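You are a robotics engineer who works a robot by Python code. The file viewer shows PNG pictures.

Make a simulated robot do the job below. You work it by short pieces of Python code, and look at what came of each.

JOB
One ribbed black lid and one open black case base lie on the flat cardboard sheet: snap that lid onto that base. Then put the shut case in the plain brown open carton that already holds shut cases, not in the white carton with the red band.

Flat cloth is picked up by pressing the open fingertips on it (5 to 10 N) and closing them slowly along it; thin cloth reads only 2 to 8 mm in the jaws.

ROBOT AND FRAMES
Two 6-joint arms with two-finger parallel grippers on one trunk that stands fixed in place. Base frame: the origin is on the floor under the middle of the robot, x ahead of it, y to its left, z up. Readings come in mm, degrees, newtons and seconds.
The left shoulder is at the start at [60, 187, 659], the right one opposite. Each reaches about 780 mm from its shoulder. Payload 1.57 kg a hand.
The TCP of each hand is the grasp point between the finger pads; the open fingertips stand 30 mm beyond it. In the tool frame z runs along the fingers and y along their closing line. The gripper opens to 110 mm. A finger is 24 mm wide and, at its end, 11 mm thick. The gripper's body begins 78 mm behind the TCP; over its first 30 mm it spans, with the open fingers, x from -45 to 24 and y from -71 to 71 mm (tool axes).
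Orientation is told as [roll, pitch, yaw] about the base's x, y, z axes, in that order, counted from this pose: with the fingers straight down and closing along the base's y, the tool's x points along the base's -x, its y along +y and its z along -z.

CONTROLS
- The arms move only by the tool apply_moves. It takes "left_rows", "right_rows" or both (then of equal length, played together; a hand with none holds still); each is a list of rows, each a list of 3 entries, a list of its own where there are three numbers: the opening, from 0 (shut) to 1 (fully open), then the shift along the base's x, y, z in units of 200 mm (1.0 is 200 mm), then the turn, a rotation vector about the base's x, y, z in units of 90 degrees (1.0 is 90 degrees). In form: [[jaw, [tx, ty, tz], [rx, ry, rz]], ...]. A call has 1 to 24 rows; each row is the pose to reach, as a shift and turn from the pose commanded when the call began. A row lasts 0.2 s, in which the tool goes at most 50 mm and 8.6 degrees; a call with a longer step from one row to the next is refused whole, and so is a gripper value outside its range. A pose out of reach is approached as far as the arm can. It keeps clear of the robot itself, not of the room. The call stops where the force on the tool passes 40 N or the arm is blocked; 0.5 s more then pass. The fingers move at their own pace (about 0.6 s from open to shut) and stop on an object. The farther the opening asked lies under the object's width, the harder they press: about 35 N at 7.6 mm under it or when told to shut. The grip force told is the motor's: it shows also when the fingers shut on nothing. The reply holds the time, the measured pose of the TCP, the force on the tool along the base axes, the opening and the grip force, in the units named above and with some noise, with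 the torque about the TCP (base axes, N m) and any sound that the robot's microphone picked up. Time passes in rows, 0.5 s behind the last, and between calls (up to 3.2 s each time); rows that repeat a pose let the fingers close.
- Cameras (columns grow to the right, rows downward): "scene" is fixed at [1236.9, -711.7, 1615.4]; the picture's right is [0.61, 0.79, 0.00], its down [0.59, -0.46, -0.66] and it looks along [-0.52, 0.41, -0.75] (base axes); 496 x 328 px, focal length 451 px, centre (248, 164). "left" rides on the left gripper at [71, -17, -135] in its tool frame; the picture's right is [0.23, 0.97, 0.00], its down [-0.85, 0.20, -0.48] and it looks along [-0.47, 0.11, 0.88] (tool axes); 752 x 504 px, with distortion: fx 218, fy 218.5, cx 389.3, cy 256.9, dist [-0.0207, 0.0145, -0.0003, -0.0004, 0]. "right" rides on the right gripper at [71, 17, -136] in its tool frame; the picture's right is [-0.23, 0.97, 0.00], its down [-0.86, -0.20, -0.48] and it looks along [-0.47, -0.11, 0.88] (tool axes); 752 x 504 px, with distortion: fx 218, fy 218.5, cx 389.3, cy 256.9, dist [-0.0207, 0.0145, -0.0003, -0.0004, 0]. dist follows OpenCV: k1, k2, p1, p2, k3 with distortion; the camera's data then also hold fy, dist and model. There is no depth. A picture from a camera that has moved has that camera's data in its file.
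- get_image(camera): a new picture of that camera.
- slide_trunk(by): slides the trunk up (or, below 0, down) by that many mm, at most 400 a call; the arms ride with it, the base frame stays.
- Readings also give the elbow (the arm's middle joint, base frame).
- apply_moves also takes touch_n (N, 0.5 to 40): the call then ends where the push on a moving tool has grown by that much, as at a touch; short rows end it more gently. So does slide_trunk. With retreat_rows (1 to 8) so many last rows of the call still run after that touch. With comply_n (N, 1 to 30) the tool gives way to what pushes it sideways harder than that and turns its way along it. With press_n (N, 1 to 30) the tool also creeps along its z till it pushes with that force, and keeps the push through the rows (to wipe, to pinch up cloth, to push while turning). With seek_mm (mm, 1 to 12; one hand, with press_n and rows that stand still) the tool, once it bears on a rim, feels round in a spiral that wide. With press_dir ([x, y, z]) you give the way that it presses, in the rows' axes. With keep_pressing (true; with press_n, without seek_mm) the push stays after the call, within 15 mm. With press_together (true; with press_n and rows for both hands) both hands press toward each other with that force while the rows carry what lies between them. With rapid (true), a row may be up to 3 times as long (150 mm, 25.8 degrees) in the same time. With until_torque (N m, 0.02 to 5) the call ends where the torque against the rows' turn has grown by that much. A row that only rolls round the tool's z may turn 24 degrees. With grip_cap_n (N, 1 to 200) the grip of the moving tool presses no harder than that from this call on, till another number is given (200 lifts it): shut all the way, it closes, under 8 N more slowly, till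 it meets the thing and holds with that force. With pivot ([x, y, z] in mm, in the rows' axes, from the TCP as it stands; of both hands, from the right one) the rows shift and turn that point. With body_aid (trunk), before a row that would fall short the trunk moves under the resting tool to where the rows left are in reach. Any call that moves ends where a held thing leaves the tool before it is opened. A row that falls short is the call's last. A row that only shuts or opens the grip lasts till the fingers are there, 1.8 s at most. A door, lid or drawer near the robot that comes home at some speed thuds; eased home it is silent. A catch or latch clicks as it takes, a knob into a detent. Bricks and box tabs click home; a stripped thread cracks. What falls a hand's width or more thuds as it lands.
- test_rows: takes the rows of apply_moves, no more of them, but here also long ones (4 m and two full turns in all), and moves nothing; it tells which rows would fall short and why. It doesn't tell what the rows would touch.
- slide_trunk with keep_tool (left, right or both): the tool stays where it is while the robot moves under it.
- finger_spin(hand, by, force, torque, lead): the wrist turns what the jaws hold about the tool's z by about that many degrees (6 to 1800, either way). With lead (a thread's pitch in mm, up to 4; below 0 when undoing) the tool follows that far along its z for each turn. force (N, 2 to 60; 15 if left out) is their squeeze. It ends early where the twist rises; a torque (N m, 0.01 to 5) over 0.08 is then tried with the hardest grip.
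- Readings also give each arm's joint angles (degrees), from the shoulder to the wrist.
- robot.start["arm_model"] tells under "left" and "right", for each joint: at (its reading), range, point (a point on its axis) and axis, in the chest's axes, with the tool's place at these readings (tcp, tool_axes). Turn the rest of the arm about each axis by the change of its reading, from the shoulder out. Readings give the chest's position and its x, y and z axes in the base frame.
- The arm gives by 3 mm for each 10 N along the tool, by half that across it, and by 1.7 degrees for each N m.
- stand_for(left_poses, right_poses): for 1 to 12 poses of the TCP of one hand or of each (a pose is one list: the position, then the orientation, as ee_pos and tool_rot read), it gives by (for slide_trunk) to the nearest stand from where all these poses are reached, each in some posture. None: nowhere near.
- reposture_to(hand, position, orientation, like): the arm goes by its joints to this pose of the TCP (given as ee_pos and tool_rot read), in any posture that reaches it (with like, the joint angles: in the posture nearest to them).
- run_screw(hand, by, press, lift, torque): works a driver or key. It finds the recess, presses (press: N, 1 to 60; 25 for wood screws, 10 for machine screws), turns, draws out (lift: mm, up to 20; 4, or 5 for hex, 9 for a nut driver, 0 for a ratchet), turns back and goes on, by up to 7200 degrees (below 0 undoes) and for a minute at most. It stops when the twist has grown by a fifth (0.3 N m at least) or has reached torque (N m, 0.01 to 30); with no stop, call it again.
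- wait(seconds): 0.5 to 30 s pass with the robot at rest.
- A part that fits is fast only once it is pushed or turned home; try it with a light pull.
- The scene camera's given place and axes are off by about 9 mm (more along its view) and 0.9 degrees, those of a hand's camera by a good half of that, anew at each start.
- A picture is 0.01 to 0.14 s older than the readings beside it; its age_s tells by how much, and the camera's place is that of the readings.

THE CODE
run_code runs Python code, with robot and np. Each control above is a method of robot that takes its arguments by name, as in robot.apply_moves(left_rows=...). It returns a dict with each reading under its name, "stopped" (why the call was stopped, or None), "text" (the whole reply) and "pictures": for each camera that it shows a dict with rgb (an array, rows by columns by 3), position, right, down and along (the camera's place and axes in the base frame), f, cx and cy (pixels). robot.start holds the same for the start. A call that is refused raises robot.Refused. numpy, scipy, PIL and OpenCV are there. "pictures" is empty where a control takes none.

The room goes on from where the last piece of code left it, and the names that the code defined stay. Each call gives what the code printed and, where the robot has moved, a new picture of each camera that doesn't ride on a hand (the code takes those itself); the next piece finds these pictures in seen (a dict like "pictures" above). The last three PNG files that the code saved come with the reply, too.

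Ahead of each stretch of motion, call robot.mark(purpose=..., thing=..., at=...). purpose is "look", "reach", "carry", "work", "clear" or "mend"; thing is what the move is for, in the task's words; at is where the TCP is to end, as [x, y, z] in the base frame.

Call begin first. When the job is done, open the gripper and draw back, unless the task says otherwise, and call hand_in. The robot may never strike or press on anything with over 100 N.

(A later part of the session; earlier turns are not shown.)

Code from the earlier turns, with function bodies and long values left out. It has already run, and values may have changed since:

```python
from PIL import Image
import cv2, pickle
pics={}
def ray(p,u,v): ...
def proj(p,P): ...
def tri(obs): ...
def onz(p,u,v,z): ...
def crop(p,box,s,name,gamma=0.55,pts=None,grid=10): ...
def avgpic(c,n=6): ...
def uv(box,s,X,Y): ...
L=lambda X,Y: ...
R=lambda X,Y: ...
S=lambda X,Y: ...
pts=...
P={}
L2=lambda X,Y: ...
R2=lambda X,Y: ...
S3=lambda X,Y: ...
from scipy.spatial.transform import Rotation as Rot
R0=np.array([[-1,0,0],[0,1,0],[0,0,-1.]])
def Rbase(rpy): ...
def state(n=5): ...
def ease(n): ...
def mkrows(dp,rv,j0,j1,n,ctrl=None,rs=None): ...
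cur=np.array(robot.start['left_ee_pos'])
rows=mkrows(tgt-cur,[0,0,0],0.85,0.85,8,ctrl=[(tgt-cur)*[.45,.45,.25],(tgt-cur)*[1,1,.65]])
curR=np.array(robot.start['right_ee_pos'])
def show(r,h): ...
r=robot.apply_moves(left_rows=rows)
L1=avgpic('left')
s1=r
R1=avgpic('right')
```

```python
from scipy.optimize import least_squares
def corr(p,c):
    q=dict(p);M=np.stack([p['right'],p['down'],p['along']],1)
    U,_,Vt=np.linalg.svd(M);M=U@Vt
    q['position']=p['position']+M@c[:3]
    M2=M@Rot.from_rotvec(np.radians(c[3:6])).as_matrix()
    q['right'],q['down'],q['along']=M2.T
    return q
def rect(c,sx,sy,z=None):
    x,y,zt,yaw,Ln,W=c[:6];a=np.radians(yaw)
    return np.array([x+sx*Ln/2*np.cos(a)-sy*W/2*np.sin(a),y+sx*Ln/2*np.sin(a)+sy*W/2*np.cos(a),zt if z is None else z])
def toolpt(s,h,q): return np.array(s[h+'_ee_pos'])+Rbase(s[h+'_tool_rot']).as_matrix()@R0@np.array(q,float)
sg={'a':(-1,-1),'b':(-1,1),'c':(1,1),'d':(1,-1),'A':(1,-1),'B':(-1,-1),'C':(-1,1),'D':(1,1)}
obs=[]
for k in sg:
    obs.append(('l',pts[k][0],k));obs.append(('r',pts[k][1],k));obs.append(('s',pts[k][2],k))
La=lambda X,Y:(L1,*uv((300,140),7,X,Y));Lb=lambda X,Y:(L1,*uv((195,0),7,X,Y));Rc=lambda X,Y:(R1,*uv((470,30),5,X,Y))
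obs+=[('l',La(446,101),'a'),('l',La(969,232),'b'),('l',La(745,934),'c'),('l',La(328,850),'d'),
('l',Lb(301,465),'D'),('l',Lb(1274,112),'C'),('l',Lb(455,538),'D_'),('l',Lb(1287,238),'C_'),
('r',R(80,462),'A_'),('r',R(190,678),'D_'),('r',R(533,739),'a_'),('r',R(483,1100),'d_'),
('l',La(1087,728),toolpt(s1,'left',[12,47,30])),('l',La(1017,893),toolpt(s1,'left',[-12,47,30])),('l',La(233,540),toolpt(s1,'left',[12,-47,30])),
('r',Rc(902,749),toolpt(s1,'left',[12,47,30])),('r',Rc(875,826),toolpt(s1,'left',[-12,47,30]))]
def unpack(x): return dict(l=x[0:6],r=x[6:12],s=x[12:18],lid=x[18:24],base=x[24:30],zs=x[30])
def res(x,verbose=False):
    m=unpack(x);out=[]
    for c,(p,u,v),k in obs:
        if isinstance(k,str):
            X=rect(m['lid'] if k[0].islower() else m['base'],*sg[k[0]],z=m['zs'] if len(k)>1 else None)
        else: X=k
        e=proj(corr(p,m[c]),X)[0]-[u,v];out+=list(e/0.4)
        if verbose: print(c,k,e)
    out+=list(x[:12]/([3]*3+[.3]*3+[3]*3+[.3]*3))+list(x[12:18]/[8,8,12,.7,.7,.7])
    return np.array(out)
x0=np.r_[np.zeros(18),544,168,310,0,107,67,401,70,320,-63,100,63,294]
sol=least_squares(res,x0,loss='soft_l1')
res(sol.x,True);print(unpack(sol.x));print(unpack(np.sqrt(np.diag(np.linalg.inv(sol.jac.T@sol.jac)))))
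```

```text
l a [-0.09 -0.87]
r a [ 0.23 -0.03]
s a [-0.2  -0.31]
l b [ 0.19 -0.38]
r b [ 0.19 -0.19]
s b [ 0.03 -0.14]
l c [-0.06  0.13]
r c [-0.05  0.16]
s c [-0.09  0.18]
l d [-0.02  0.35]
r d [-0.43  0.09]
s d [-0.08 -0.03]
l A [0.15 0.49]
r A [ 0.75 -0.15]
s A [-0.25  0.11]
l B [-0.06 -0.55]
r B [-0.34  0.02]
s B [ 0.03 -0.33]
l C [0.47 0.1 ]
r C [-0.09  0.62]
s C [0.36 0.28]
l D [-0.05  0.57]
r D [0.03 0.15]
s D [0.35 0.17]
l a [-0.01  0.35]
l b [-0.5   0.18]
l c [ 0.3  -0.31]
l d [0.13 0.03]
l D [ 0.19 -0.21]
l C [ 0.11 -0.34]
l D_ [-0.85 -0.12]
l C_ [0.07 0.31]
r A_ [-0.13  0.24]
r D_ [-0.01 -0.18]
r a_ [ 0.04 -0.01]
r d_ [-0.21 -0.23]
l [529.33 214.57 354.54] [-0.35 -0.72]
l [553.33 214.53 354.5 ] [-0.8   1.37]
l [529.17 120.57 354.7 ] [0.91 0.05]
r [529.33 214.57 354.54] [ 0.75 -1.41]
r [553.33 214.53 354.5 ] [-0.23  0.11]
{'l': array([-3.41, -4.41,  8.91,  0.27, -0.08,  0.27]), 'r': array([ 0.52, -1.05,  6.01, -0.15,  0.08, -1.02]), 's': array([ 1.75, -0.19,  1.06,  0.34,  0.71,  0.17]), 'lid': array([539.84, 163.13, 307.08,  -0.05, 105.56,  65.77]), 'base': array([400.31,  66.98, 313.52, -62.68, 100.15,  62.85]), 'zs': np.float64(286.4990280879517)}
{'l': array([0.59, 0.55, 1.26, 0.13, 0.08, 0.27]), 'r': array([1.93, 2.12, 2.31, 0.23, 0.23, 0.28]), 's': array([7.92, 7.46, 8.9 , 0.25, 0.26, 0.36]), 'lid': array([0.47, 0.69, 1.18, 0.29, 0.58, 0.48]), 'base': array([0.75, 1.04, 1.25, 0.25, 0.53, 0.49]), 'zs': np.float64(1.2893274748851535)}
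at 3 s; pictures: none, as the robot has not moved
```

```python
L0=pics['left']
crop(L0,(295,200,345,265),12,'t1.png',gamma=.7,grid=5);crop(L1,(295,200,345,265),12,'t2.png',gamma=.7,grid=5)
crop(L0,(435,230,485,295),12,'t3.png',gamma=.7,grid=5);crop(L1,(435,230,485,295),12,'t4.png',gamma=.7,grid=5)
def hcat(ns,o):
    Image.fromarray(np.hstack([np.array(Image.open(n)) for n in ns])).save(o)
hcat(['t1.png','t2.png'],'a.png');hcat(['t3.png','t4.png'],'b.png')
import os
for n in ['t1.png','t2.png','t3.png','t4.png']: os.remove(n)
```

```text
at 3 s; pictures: a.png, b.png
```

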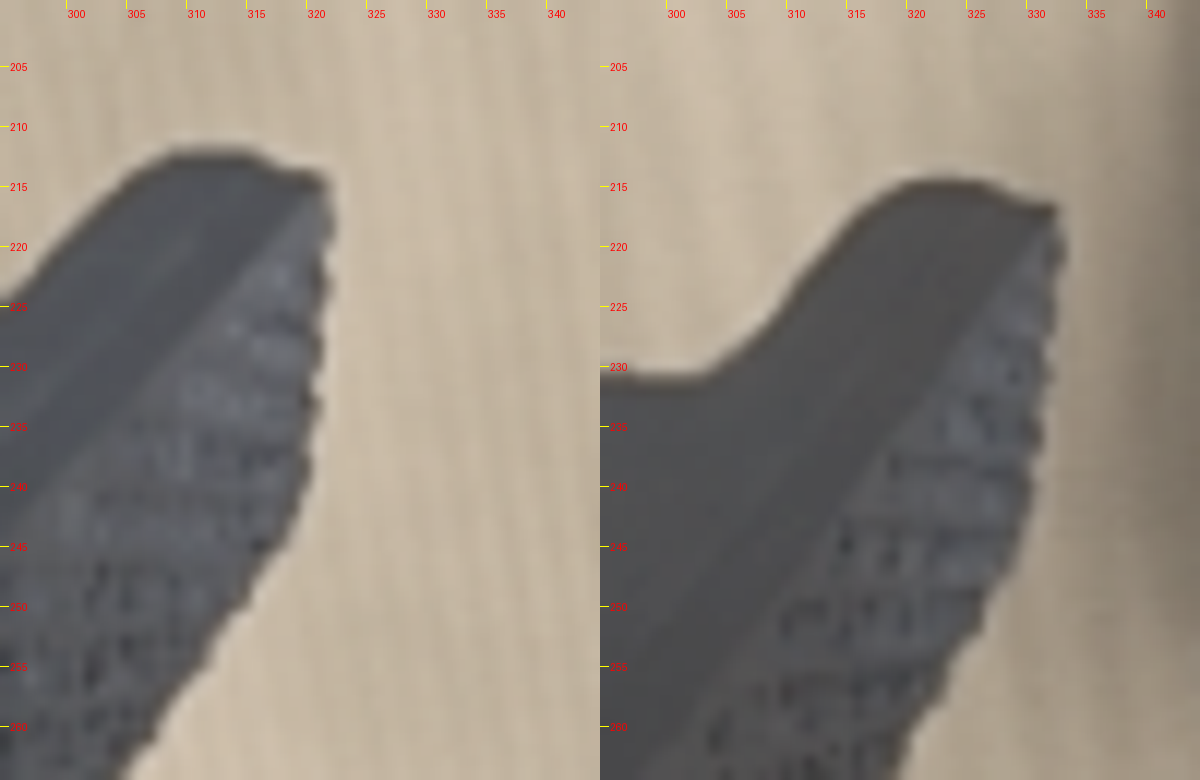

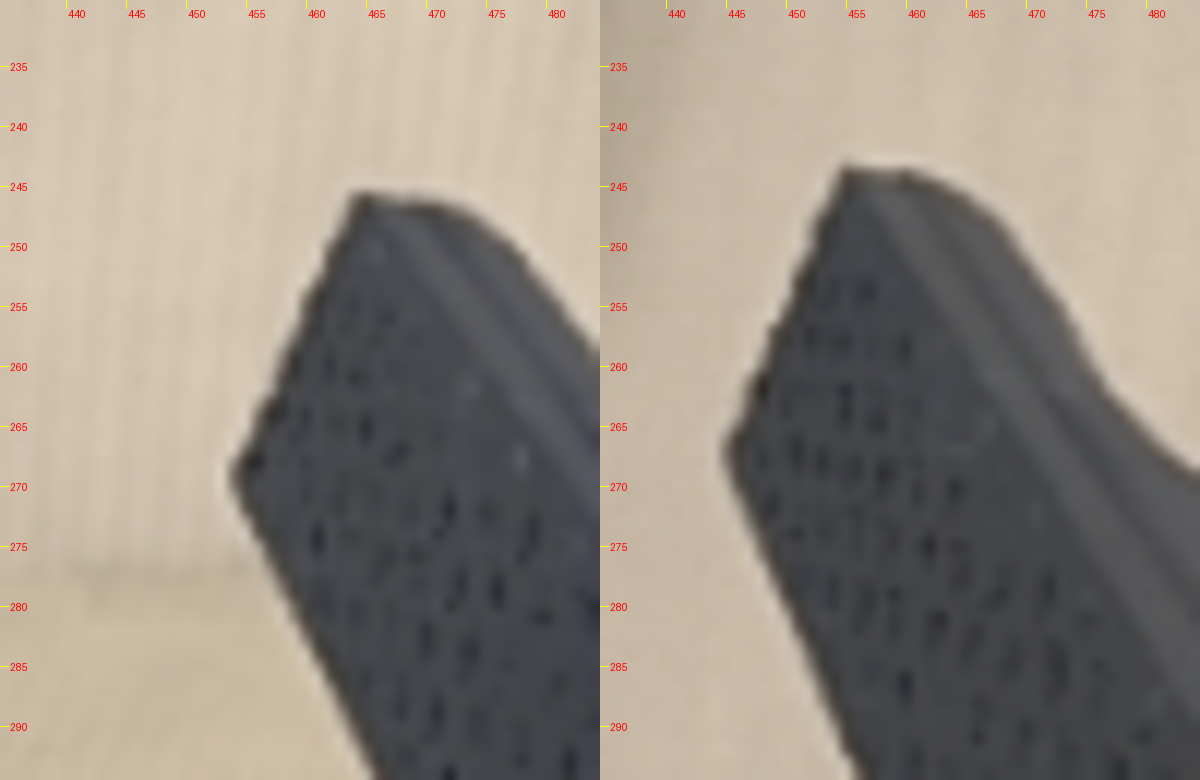

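```python
robot.mark(purpose='reach',thing='ribbed black lid',at=[540,163,321])
r=robot.apply_moves(left_rows=mkrows([-1.2,-4.2,-52],[0,0,0],.85,.78,4,ctrl=[[-1,-3,-17],[-1.2,-4.2,-35]]))
show(r,'left');s2=r;L2p=avgpic('left',4);R2p=avgpic('right',4)
r=robot.apply_moves(left_rows=mkrows([0,0,-11],[0,0,0],.78,.78,3),touch_n=4)
show(r,'left');s3=r;L3=avgpic('left');R3=avgpic('right')
crop(L3,(290,140,490,320),6,'a.png',gamma=.55)
crop(R3,(520,120,680,240),8,'b.png',gamma=.55)
```

```text
None 3.8 {'ee_pos': [542.1, 163.8, 331.6], 'tool_rot': [0.0, 0.3, 0.0], 'wrist_force': [-1.2, 1.0, -0.1], 'ft_torque': [0.03, -0.05, 0.01], 'finger_gap': 87.1, 'gripper_force': 0.1}
None 4.8 {'ee_pos': [542.2, 164.4, 321.7], 'tool_rot': [0.0, 0.2, 0.0], 'wrist_force': [0.0, -0.3, -0.3], 'ft_torque': [0.02, 0.0, 0.02], 'finger_gap': 87.1, 'gripper_force': 0.0}
at 5 s; pictures: scene, a.png, b.png
```

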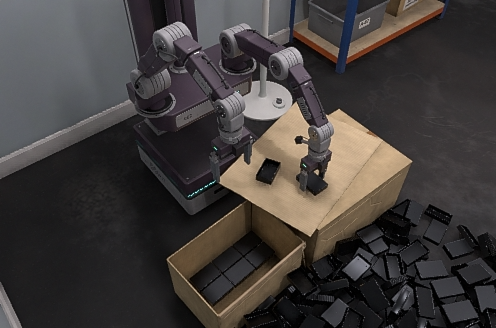

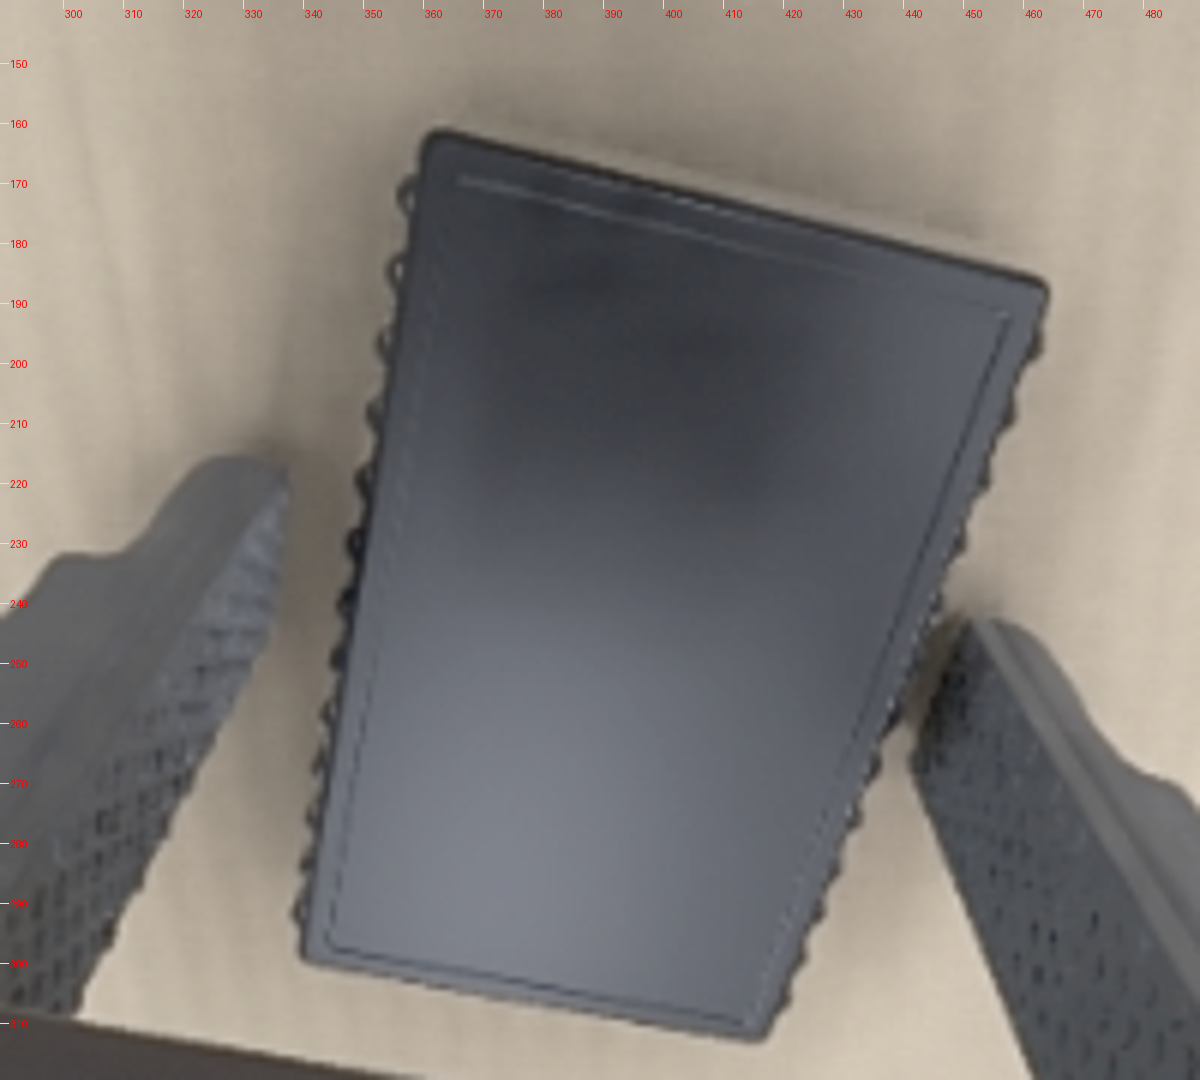

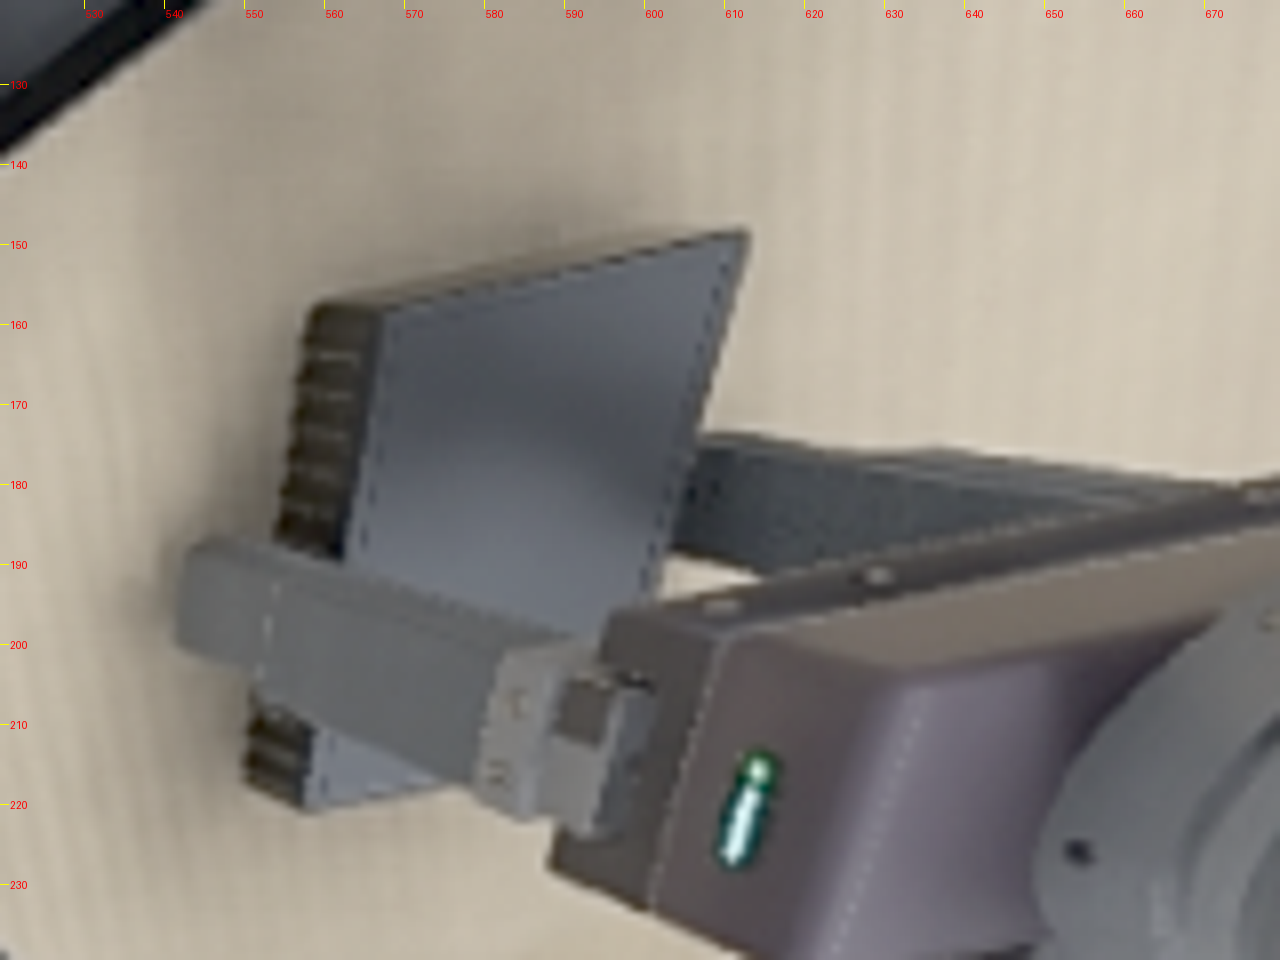

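```python
print([robot.get_image(camera='left')['pictures']['left']['position'] for _ in range(4)])
Lc=lambda X,Y:(L3,*uv((290,140),6,X,Y))
obs+=[('l',Lc(424,125),'a'),('l',Lc(1056,281),'b'),('l',Lc(766,1046),'c'),('l',Lc(296,962),'d'),
('l',Lc(967,615),toolpt(s3,'left',[12,43.5,30])),('l',Lc(908,760),toolpt(s3,'left',[-12,43.5,30])),('l',Lc(289,466),toolpt(s3,'left',[12,-43.5,30]))]
sol=least_squares(res,sol.x,loss='soft_l1')
res(sol.x,True);print(unpack(sol.x))
for s,p in [(robot.start,L0),(s1,L1),(s2,L2p),(s3,L3)]:
    M=Rbase(s['left_tool_rot']).as_matrix()@R0
    print(M.T@(p['position']-s['left_ee_pos']),M.T@p['along']*100)
```

```text
[array([472.8, 147.3, 457. ]), array([472.8, 147.3, 457. ]), array([472.8, 147.3, 457. ]), array([472.8, 147.3, 457. ])]
l a [-0.14 -0.94]
r a [ 0.35 -0.  ]
s a [-0.22 -0.31]
l b [ 0.16 -0.39]
r b [ 0.44 -0.32]
s b [-0.02 -0.15]
l c [-0.16  0.09]
r c [0.26 0.22]
s c [-0.09  0.17]
l d [-0.11  0.25]
r d [-0.21  0.26]
s d [-0.06 -0.04]
l A [0.4  0.33]
r A [ 0.76 -0.08]
s A [-0.19  0.12]
l B [ 0.13 -0.62]
r B [-0.39 -0.09]
s B [ 0.03 -0.3 ]
l C [ 0.58 -0.04]
r C [-0.07  0.4 ]
s C [0.33 0.3 ]
l D [0.13 0.31]
r D [0.09 0.11]
s D [0.37 0.15]
l a [-0.47  0.87]
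l b [-0.73  0.83]
l c [-0.1   0.29]
l d [-0.3   0.51]
l D [ 0.05 -0.07]
l C [-0.04 -0.23]
l D_ [-0.86 -0.13]
l C_ [0.07 0.32]
r A_ [-0.16  0.31]
r D_ [ 0.01 -0.22]
r a_ [-0.02 -0.01]
r d_ [-0.15 -0.13]
l [529.33 214.57 354.54] [-1.79 -0.11]
l [553.33 214.53 354.5 ] [-2.27  1.81]
l [529.17 120.57 354.7 ] [-0.24  0.19]
r [529.33 214.57 354.54] [ 0.06 -1.43]
r [553.33 214.53 354.5 ] [-0.9  0.1]
l a [ 0.23 -0.09]
l b [-0.03 -0.11]
l c [ 0.15 -1.08]
l d [ 0.52 -0.94]
l [530.1  207.9  291.74] [ 1.   -0.73]
l [554.1  207.9  291.66] [0.52 0.81]
l [530.1  120.9  291.74] [ 2.75 -0.3 ]
{'l': array([-2.18, -5.18,  8.48,  0.07, -0.13, -0.02]), 'r': array([ 1.38, -1.09,  6.65, -0.15,  0.15, -1.02]), 's': array([ 2.06, -0.34,  2.23,  0.35,  0.72,  0.06]), 'lid': array([539.86, 163.64, 308.14,   0.12, 105.53,  65.7 ]), 'base': array([400.64,  67.48, 314.27, -62.53,  99.88,  62.58]), 'zs': np.float64(287.2356515703013)}
[  71.27  -16.56 -134.47] [-46.54  10.85  87.84]
[  71.11  -15.76 -134.35] [-46.73  11.15  87.7 ]
[  71.81  -15.6  -136.03] [-46.68  10.83  87.77]
[  69.87  -17.1  -135.06] [-46.7   10.74  87.77]
at 5 s; pictures: none, as the robot has not moved
```

```python
robot.mark(purpose='reach',thing='ribbed black lid',at=[540,164,321])
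r=robot.apply_moves(left_rows=[[.7,[-2.3/200,0,0],[0,0,0]],[0,[-2.3/200,0,0],[0,0,0]]])
show(r,'left');s4=r;L4=avgpic('left');R4=avgpic('right')
crop(L4,(290,140,490,320),6,'a.png',gamma=.55)
crop(R4,(520,120,680,240),8,'b.png',gamma=.55)
```

```text
None 6.0 {'ee_pos': [539.8, 162.9, 321.6], 'tool_rot': [-0.1, -0.1, 0.0], 'wrist_force': [0.1, 0.3, -0.2], 'ft_torque': [0.01, 0.0, 0.0], 'finger_gap': 69.0, 'gripper_force': 34.9}
at 6 s; pictures: scene, a.png, b.png
```

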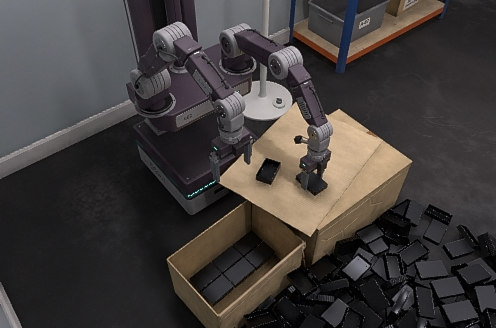

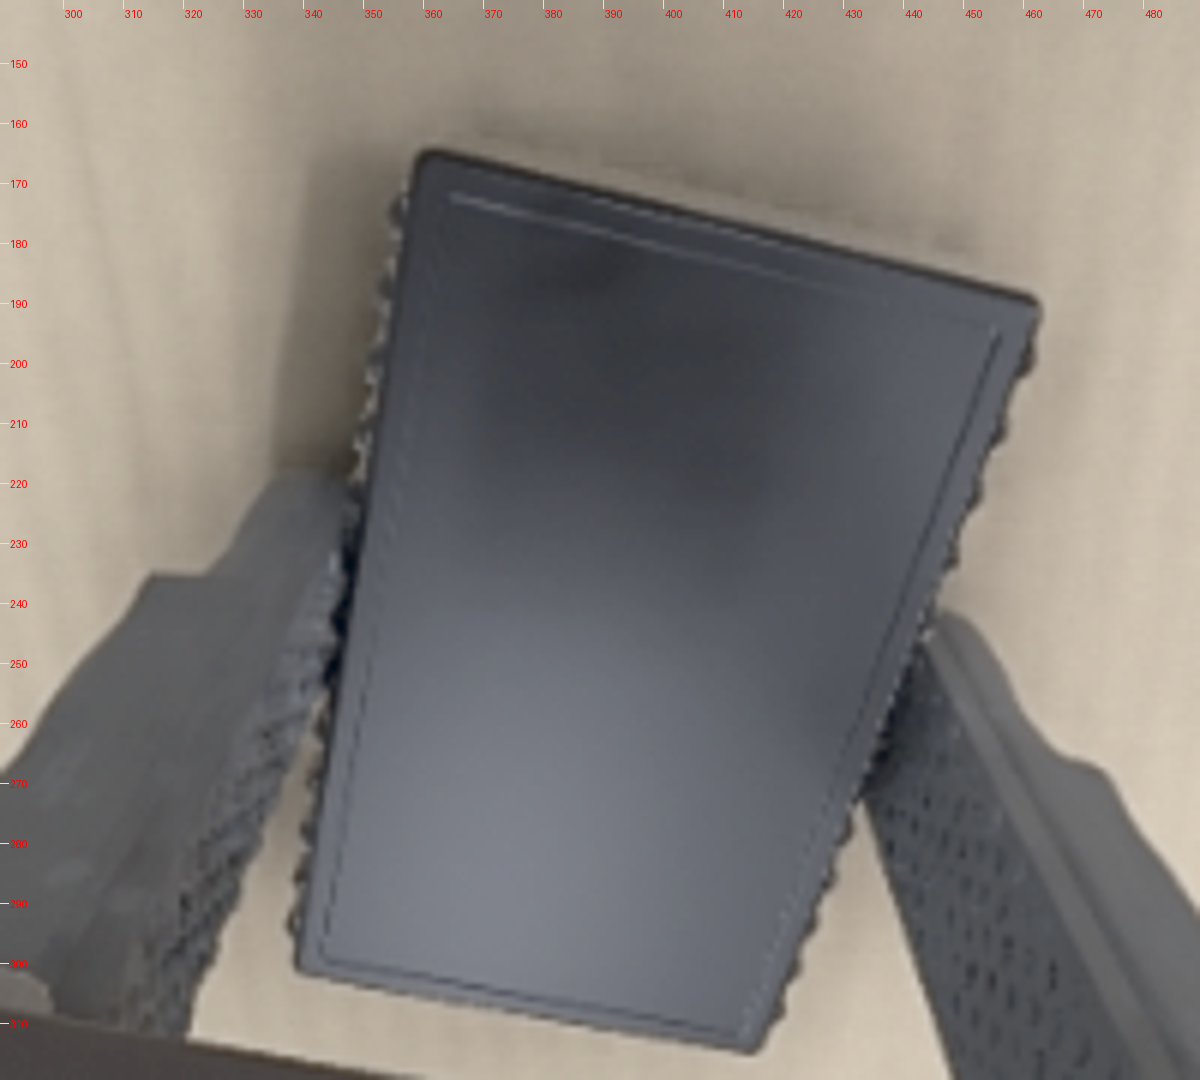

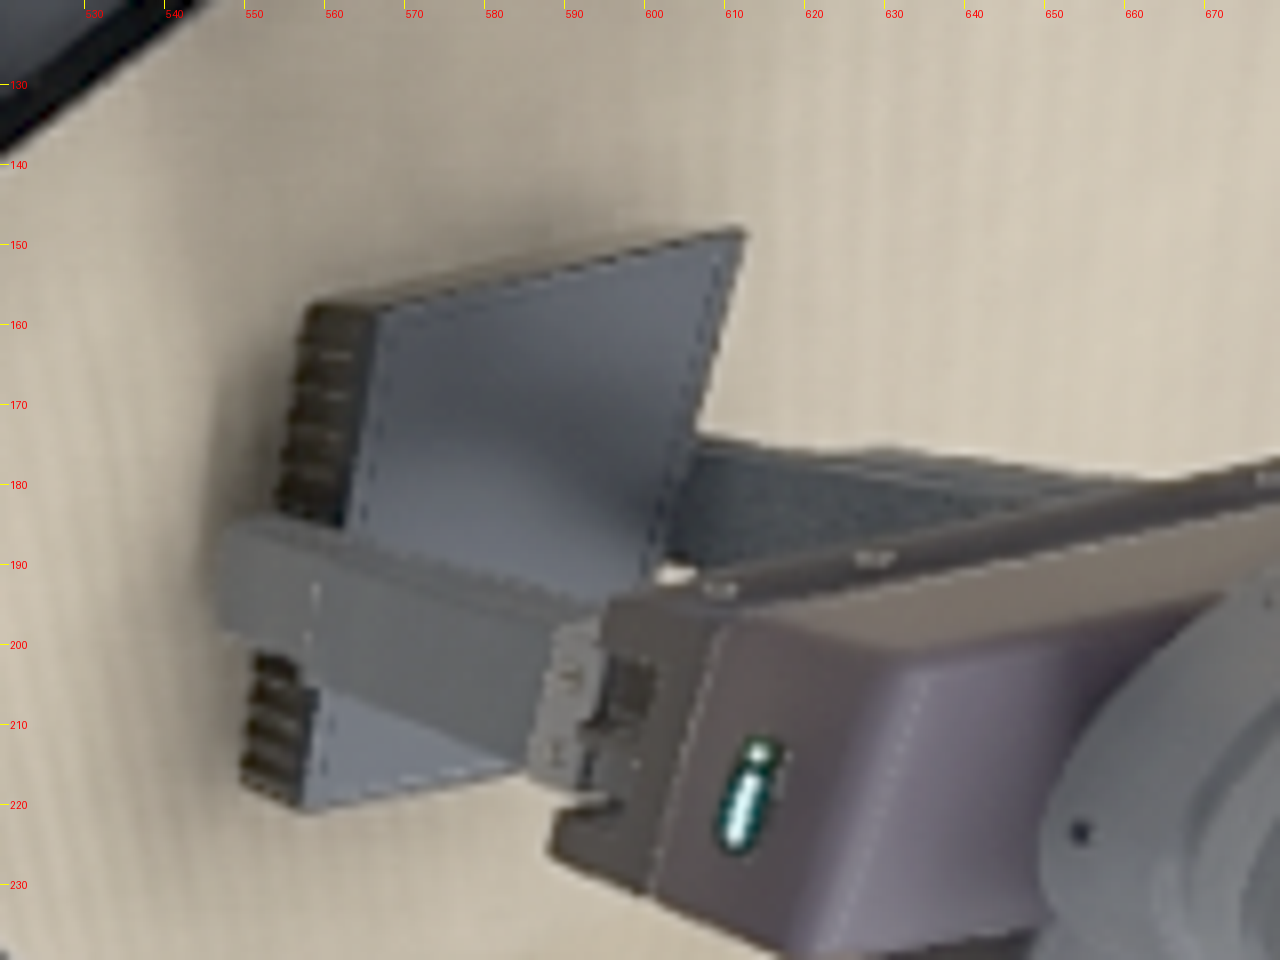

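```python
robot.mark(purpose='carry',thing='ribbed black lid',at=[400.5,67.5,335])
dp=np.array([470,116,366])-np.array([540,163.5,321.6])
rows=mkrows(dp,[0,0,-62.6],0,0,12,ctrl=[[0,0,45],dp*[.5,.5,1]])
print(robot.test_rows(left_rows=rows)['text'])
r=robot.apply_moves(left_rows=rows)
show(r,'left');s5=r;L5=avgpic('left');R5=avgpic('right')
crop(L5,(220,100,490,330),5,'a.png',gamma=.55)
crop(R5,(470,20,700,220),5,'b.png',gamma=.55)
```

```text
every row is in reach
None 8.7 {'ee_pos': [468.5, 116.9, 366.4], 'tool_rot': [0.1, -0.1, -62.7], 'wrist_force': [-0.6, 0.5, -0.5], 'ft_torque': [0.02, 0.01, 0.03], 'finger_gap': 69.0, 'gripper_force': 35.0}
at 9 s; pictures: scene, a.png, b.png
```

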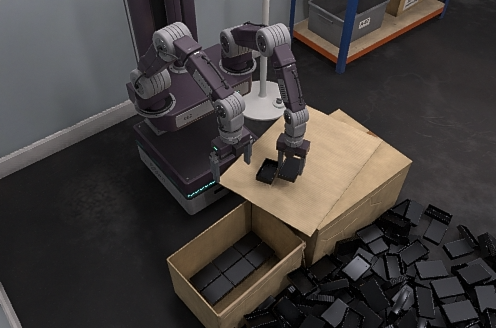

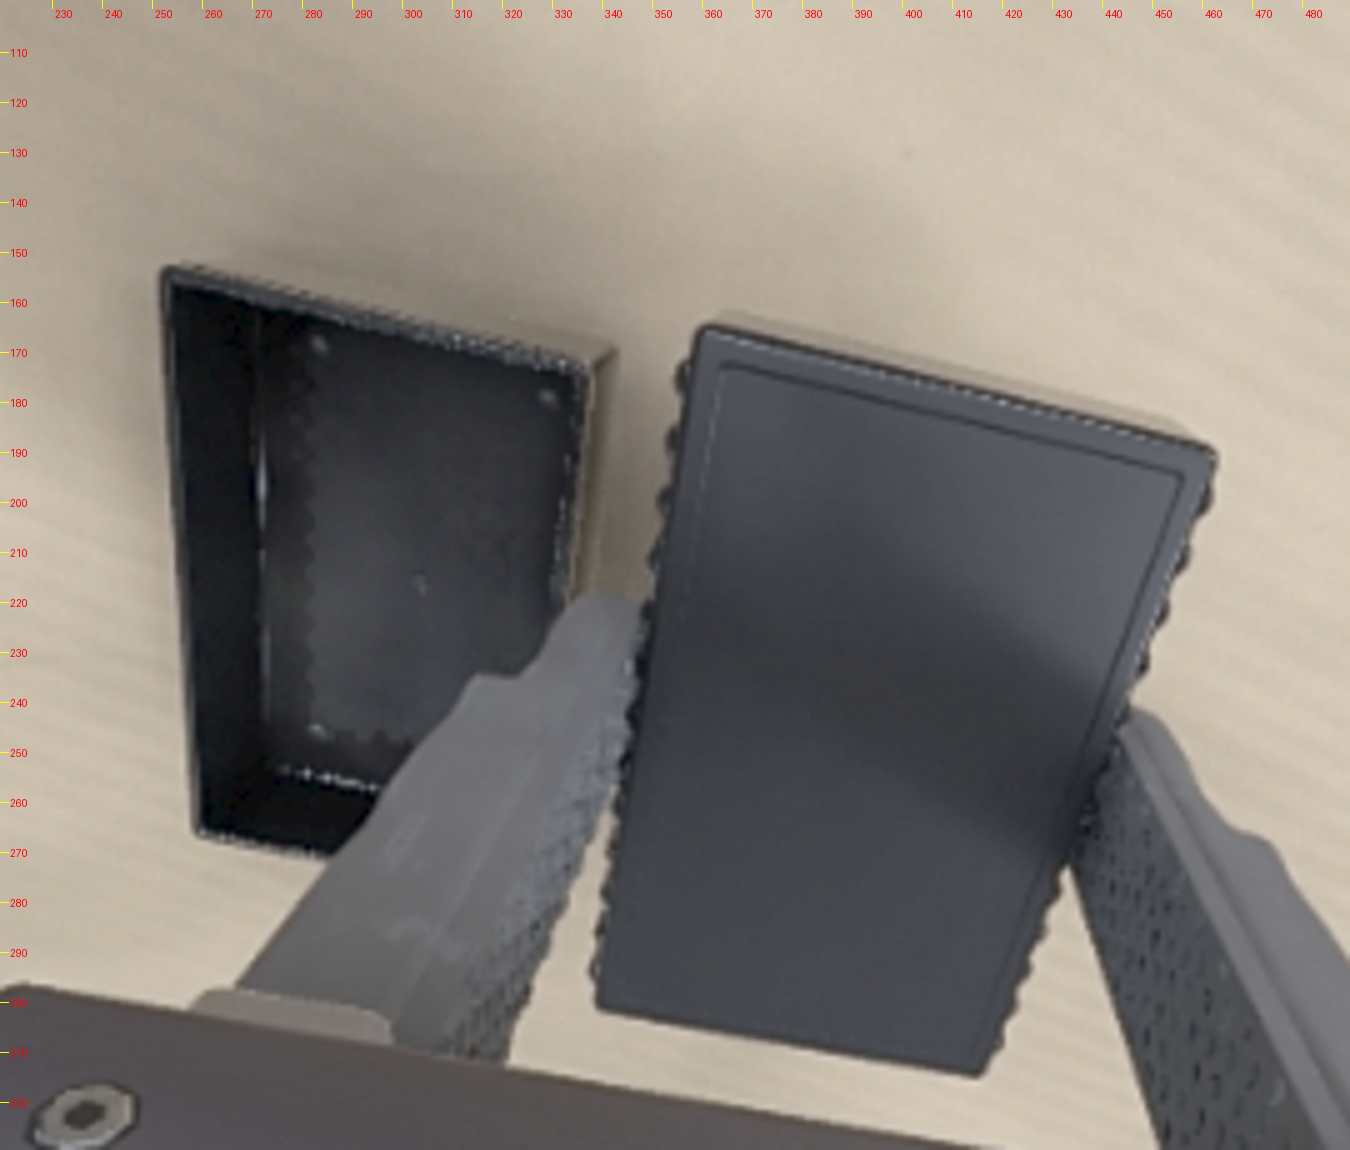

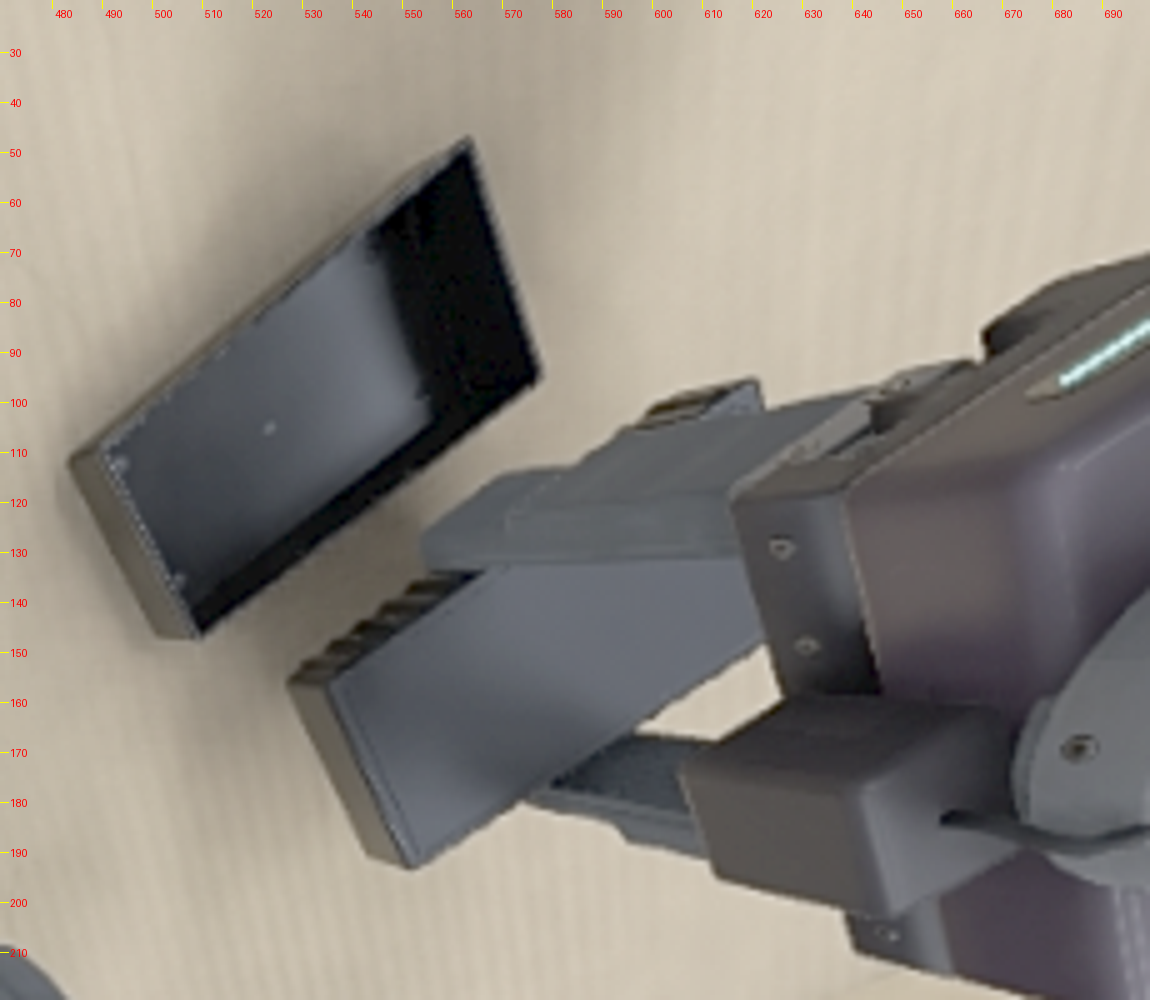

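```python
Le=lambda X,Y:(L5,*uv((220,100),5,X,Y));Re=lambda X,Y:(R5,*uv((470,20),5,X,Y))
R0p=pics['right']
def shift(pa,pb,box):
    x0,y0,x1,y1=box
    f=lambda p:cv2.GaussianBlur(np.clip(p['rgb'][y0:y1,x0:x1].astype(np.float32).mean(2),40,110),(0,0),.8)
    W=np.eye(2,3,dtype=np.float32)
    _,W=cv2.findTransformECC(f(pa),f(pb),W,cv2.MOTION_TRANSLATION,(3,200,1e-6),None,1)
    return W[:,2]
sh=shift(R0p,R5,(478,100,522,152));print(sh)
O=[]  # view, cam, (p,u,v), object, corner
for k in sg:
    ob='lid' if k.islower() else 'base'
    O+=[('L0','l',pts[k][0],ob,k),('R0','r',pts[k][1],ob,k),('S','s',pts[k][2],ob,k)]
    if ob=='base': O.append(('R5','r',(R5,pts[k][1][1]+sh[0],pts[k][1][2]+sh[1]),ob,k))
for v,c,o,ob,k in [('L1','l',La(446,101),'lid','a'),('L1','l',La(969,232),'lid','b'),('L1','l',La(745,934),'lid','c'),('L1','l',La(328,850),'lid','d'),
('L1','l',Lb(301,465),'base','D'),('L1','l',Lb(1274,112),'base','C'),('L1','l',Lb(455,538),'base','D_'),('L1','l',Lb(1287,238),'base','C_'),
('R0','r',R(80,462),'base','A_'),('R0','r',R(190,678),'base','D_'),('R0','r',R(533,739),'lid','a_'),('R0','r',R(483,1100),'lid','d_'),
('L3','l',Lc(424,125),'lid','a'),('L3','l',Lc(1056,281),'lid','b'),('L3','l',Lc(766,1046),'lid','c'),('L3','l',Lc(296,962),'lid','d'),
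('L5','l',Le(159,262),'base','B'),('L5','l',Le(597,363),'base','C'),('L5','l',Le(192,837),'base','A'),('L5','l',Le(622,342),'base','C_'),
('L5','l',Le(697,319),'lid5','a'),('L5','l',Le(1223,448),'lid5','b'),('L5','l',Le(985,1080),'lid5','c'),('L5','l',Le(592,1008),'lid5','d'),
('R5','r',Re(330,682),'lid5','d'),('R5','r',Re(413,871),'lid5','c'),('R5','r',Re(756,377),'lid5','a'),('R5','r',Re(285,682),'lid5','d_'),('R5','r',Re(368,857),'lid5','c_')]:
    O.append((v,c,o,ob,k))
par={'l':np.zeros(6),'r':np.zeros(6),'s':np.zeros(6),'lid':[543,167,312,0.],'lid5':[470,116,357,-62.6],'base':[401,69,320,-62.6],'ld':[105.5,65.7,20.5],'bd':[100,62.6,27.]}
for v in ['L0','L1','L3','L5','R0','R5']: par[v]=np.zeros(6)
def fit(par,O,extra=None,verbose=True):
    keys=list(par);idx=np.cumsum([0]+[len(par[k]) for k in keys])
    un=lambda x:{k:x[idx[i]:idx[i+1]] for i,k in enumerate(keys)}
    def rs(x,vb=False):
        m=un(x);out=[];cams={}
        for v,c,(p,u,w),ob,k in O:
            if v not in cams: cams[v]=corr(p,m[c]+m.get(v,0))
            d=m['bd'] if ob.startswith('base') else m['ld']
            X=rect([*m[ob],*d[:2]],*sg[k[0]],z=m[ob][2]-d[2] if len(k)>1 else None)
            e=proj(cams[v],X)[0]-[u,w];out+=list(e/.3)
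            if vb and np.abs(e).max()>.5: print(v,ob,k,e)
        for c in 'lr': out+=list(m[c]/[3,3,5,.3,.3,.3])
        out+=list(m['s']/[8,8,12,.7,.7,.7])
        for k in keys:
            if k[0] in 'LR': out+=list(m[k]/[.6,.6,.6,.1,.1,.1])
        out.append((m['lid'][2]-m['ld'][2]-m['base'][2]+m['bd'][2])/.5)
        out.append((m['lid5'][2]-m['lid'][2]-44.6)/.6)
        if extra: out+=list(extra(m))
        return np.array(out)
    s=least_squares(rs,np.concatenate([np.array(par[k],float) for k in keys]),loss='soft_l1')
    rs(s.x,verbose)
    C=np.linalg.inv(s.jac.T@s.jac)
    return un(s.x),C,un(np.arange(len(s.x)))
m,C,ix=fit(par,O)
for k in m: print(k,m[k])
def rel(a,b):
    i,j=ix[a],ix[b];return m[a]-m[b],np.sqrt(np.diag(C)[i]+np.diag(C)[j]-2*C[i,j])
print(rel('base','lid5'))
```

```text
[0.11 0.61]
L0 lid a [-0.1 -0.8]
R0 base A [ 0.76 -0.09]
R5 base A [ 0.79 -0.36]
L0 base B [ 0.06 -0.59]
L0 base C [0.51 0.11]
R0 base C [0.   0.56]
L1 lid b [-0.61  0.29]
L1 base D_ [-0.76  0.01]
L5 base C [-1.65  0.07]
L5 base A [ 0.6  -0.07]
R5 lid5 d [-0.59  0.76]
l [-1.78  0.55  2.74  0.37 -0.27  0.28]
r [ 1.06  1.58  0.2  -0.02  0.19 -0.65]
s [ 1.34 -0.57  3.55  0.55  0.8   0.24]
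lid [540.4  163.64 317.17  -0.23]
lid5 [469.79 116.7  361.55 -62.81]
base [401.32  68.35 323.41 -62.9 ]
ld [104.75  65.21  20.8 ]
bd [99.89 62.59 26.98]
L0 [ 0.15  0.32 -0.03 -0.08  0.02  0.  ]
L1 [-0.1   0.55 -0.78  0.01 -0.12  0.01]
L3 [-0.01 -0.51 -0.02  0.05  0.01 -0.  ]
L5 [-0.1  -0.32  1.45  0.04  0.03  0.01]
R0 [ 0.15  0.36  0.16 -0.06  0.03 -0.01]
R5 [-0.1  -0.28 -0.16  0.06 -0.01 -0.03]
(array([-68.46, -48.35, -38.14,  -0.09]), array([0.45, 0.53, 0.47, 0.17]))
at 9 s; pictures: none, as the robot has not moved
```

```python
robot.mark(purpose='carry',thing='ribbed black lid',at=[401,68,353])
dp=np.array([-68.4,-48.3,-13])
r=robot.apply_moves(left_rows=mkrows(dp,[0,0,-.1],0,0,6,ctrl=[dp*[.5,.5,0],dp*[1,1,.2]]))
show(r,'left');s6=r;L6=avgpic('left');R6=avgpic('right')
crop(L6,(290,140,490,330),6,'a.png',gamma=.55)
crop(R6,(470,20,630,170),8,'b.png',gamma=.55)
S6=avgpic('scene');crop(S6,(240,135,300,195),14,'c.png',gamma=.5)
```

```text
None 10.3 {'ee_pos': [401.5, 67.9, 355.7], 'tool_rot': [0.1, 0.0, -62.6], 'wrist_force': [0.0, -1.1, -1.1], 'ft_torque': [0.01, 0.01, 0.0], 'finger_gap': 69.0, 'gripper_force': 34.5}
at 10 s; pictures: scene, a.png, b.png, c.png
```

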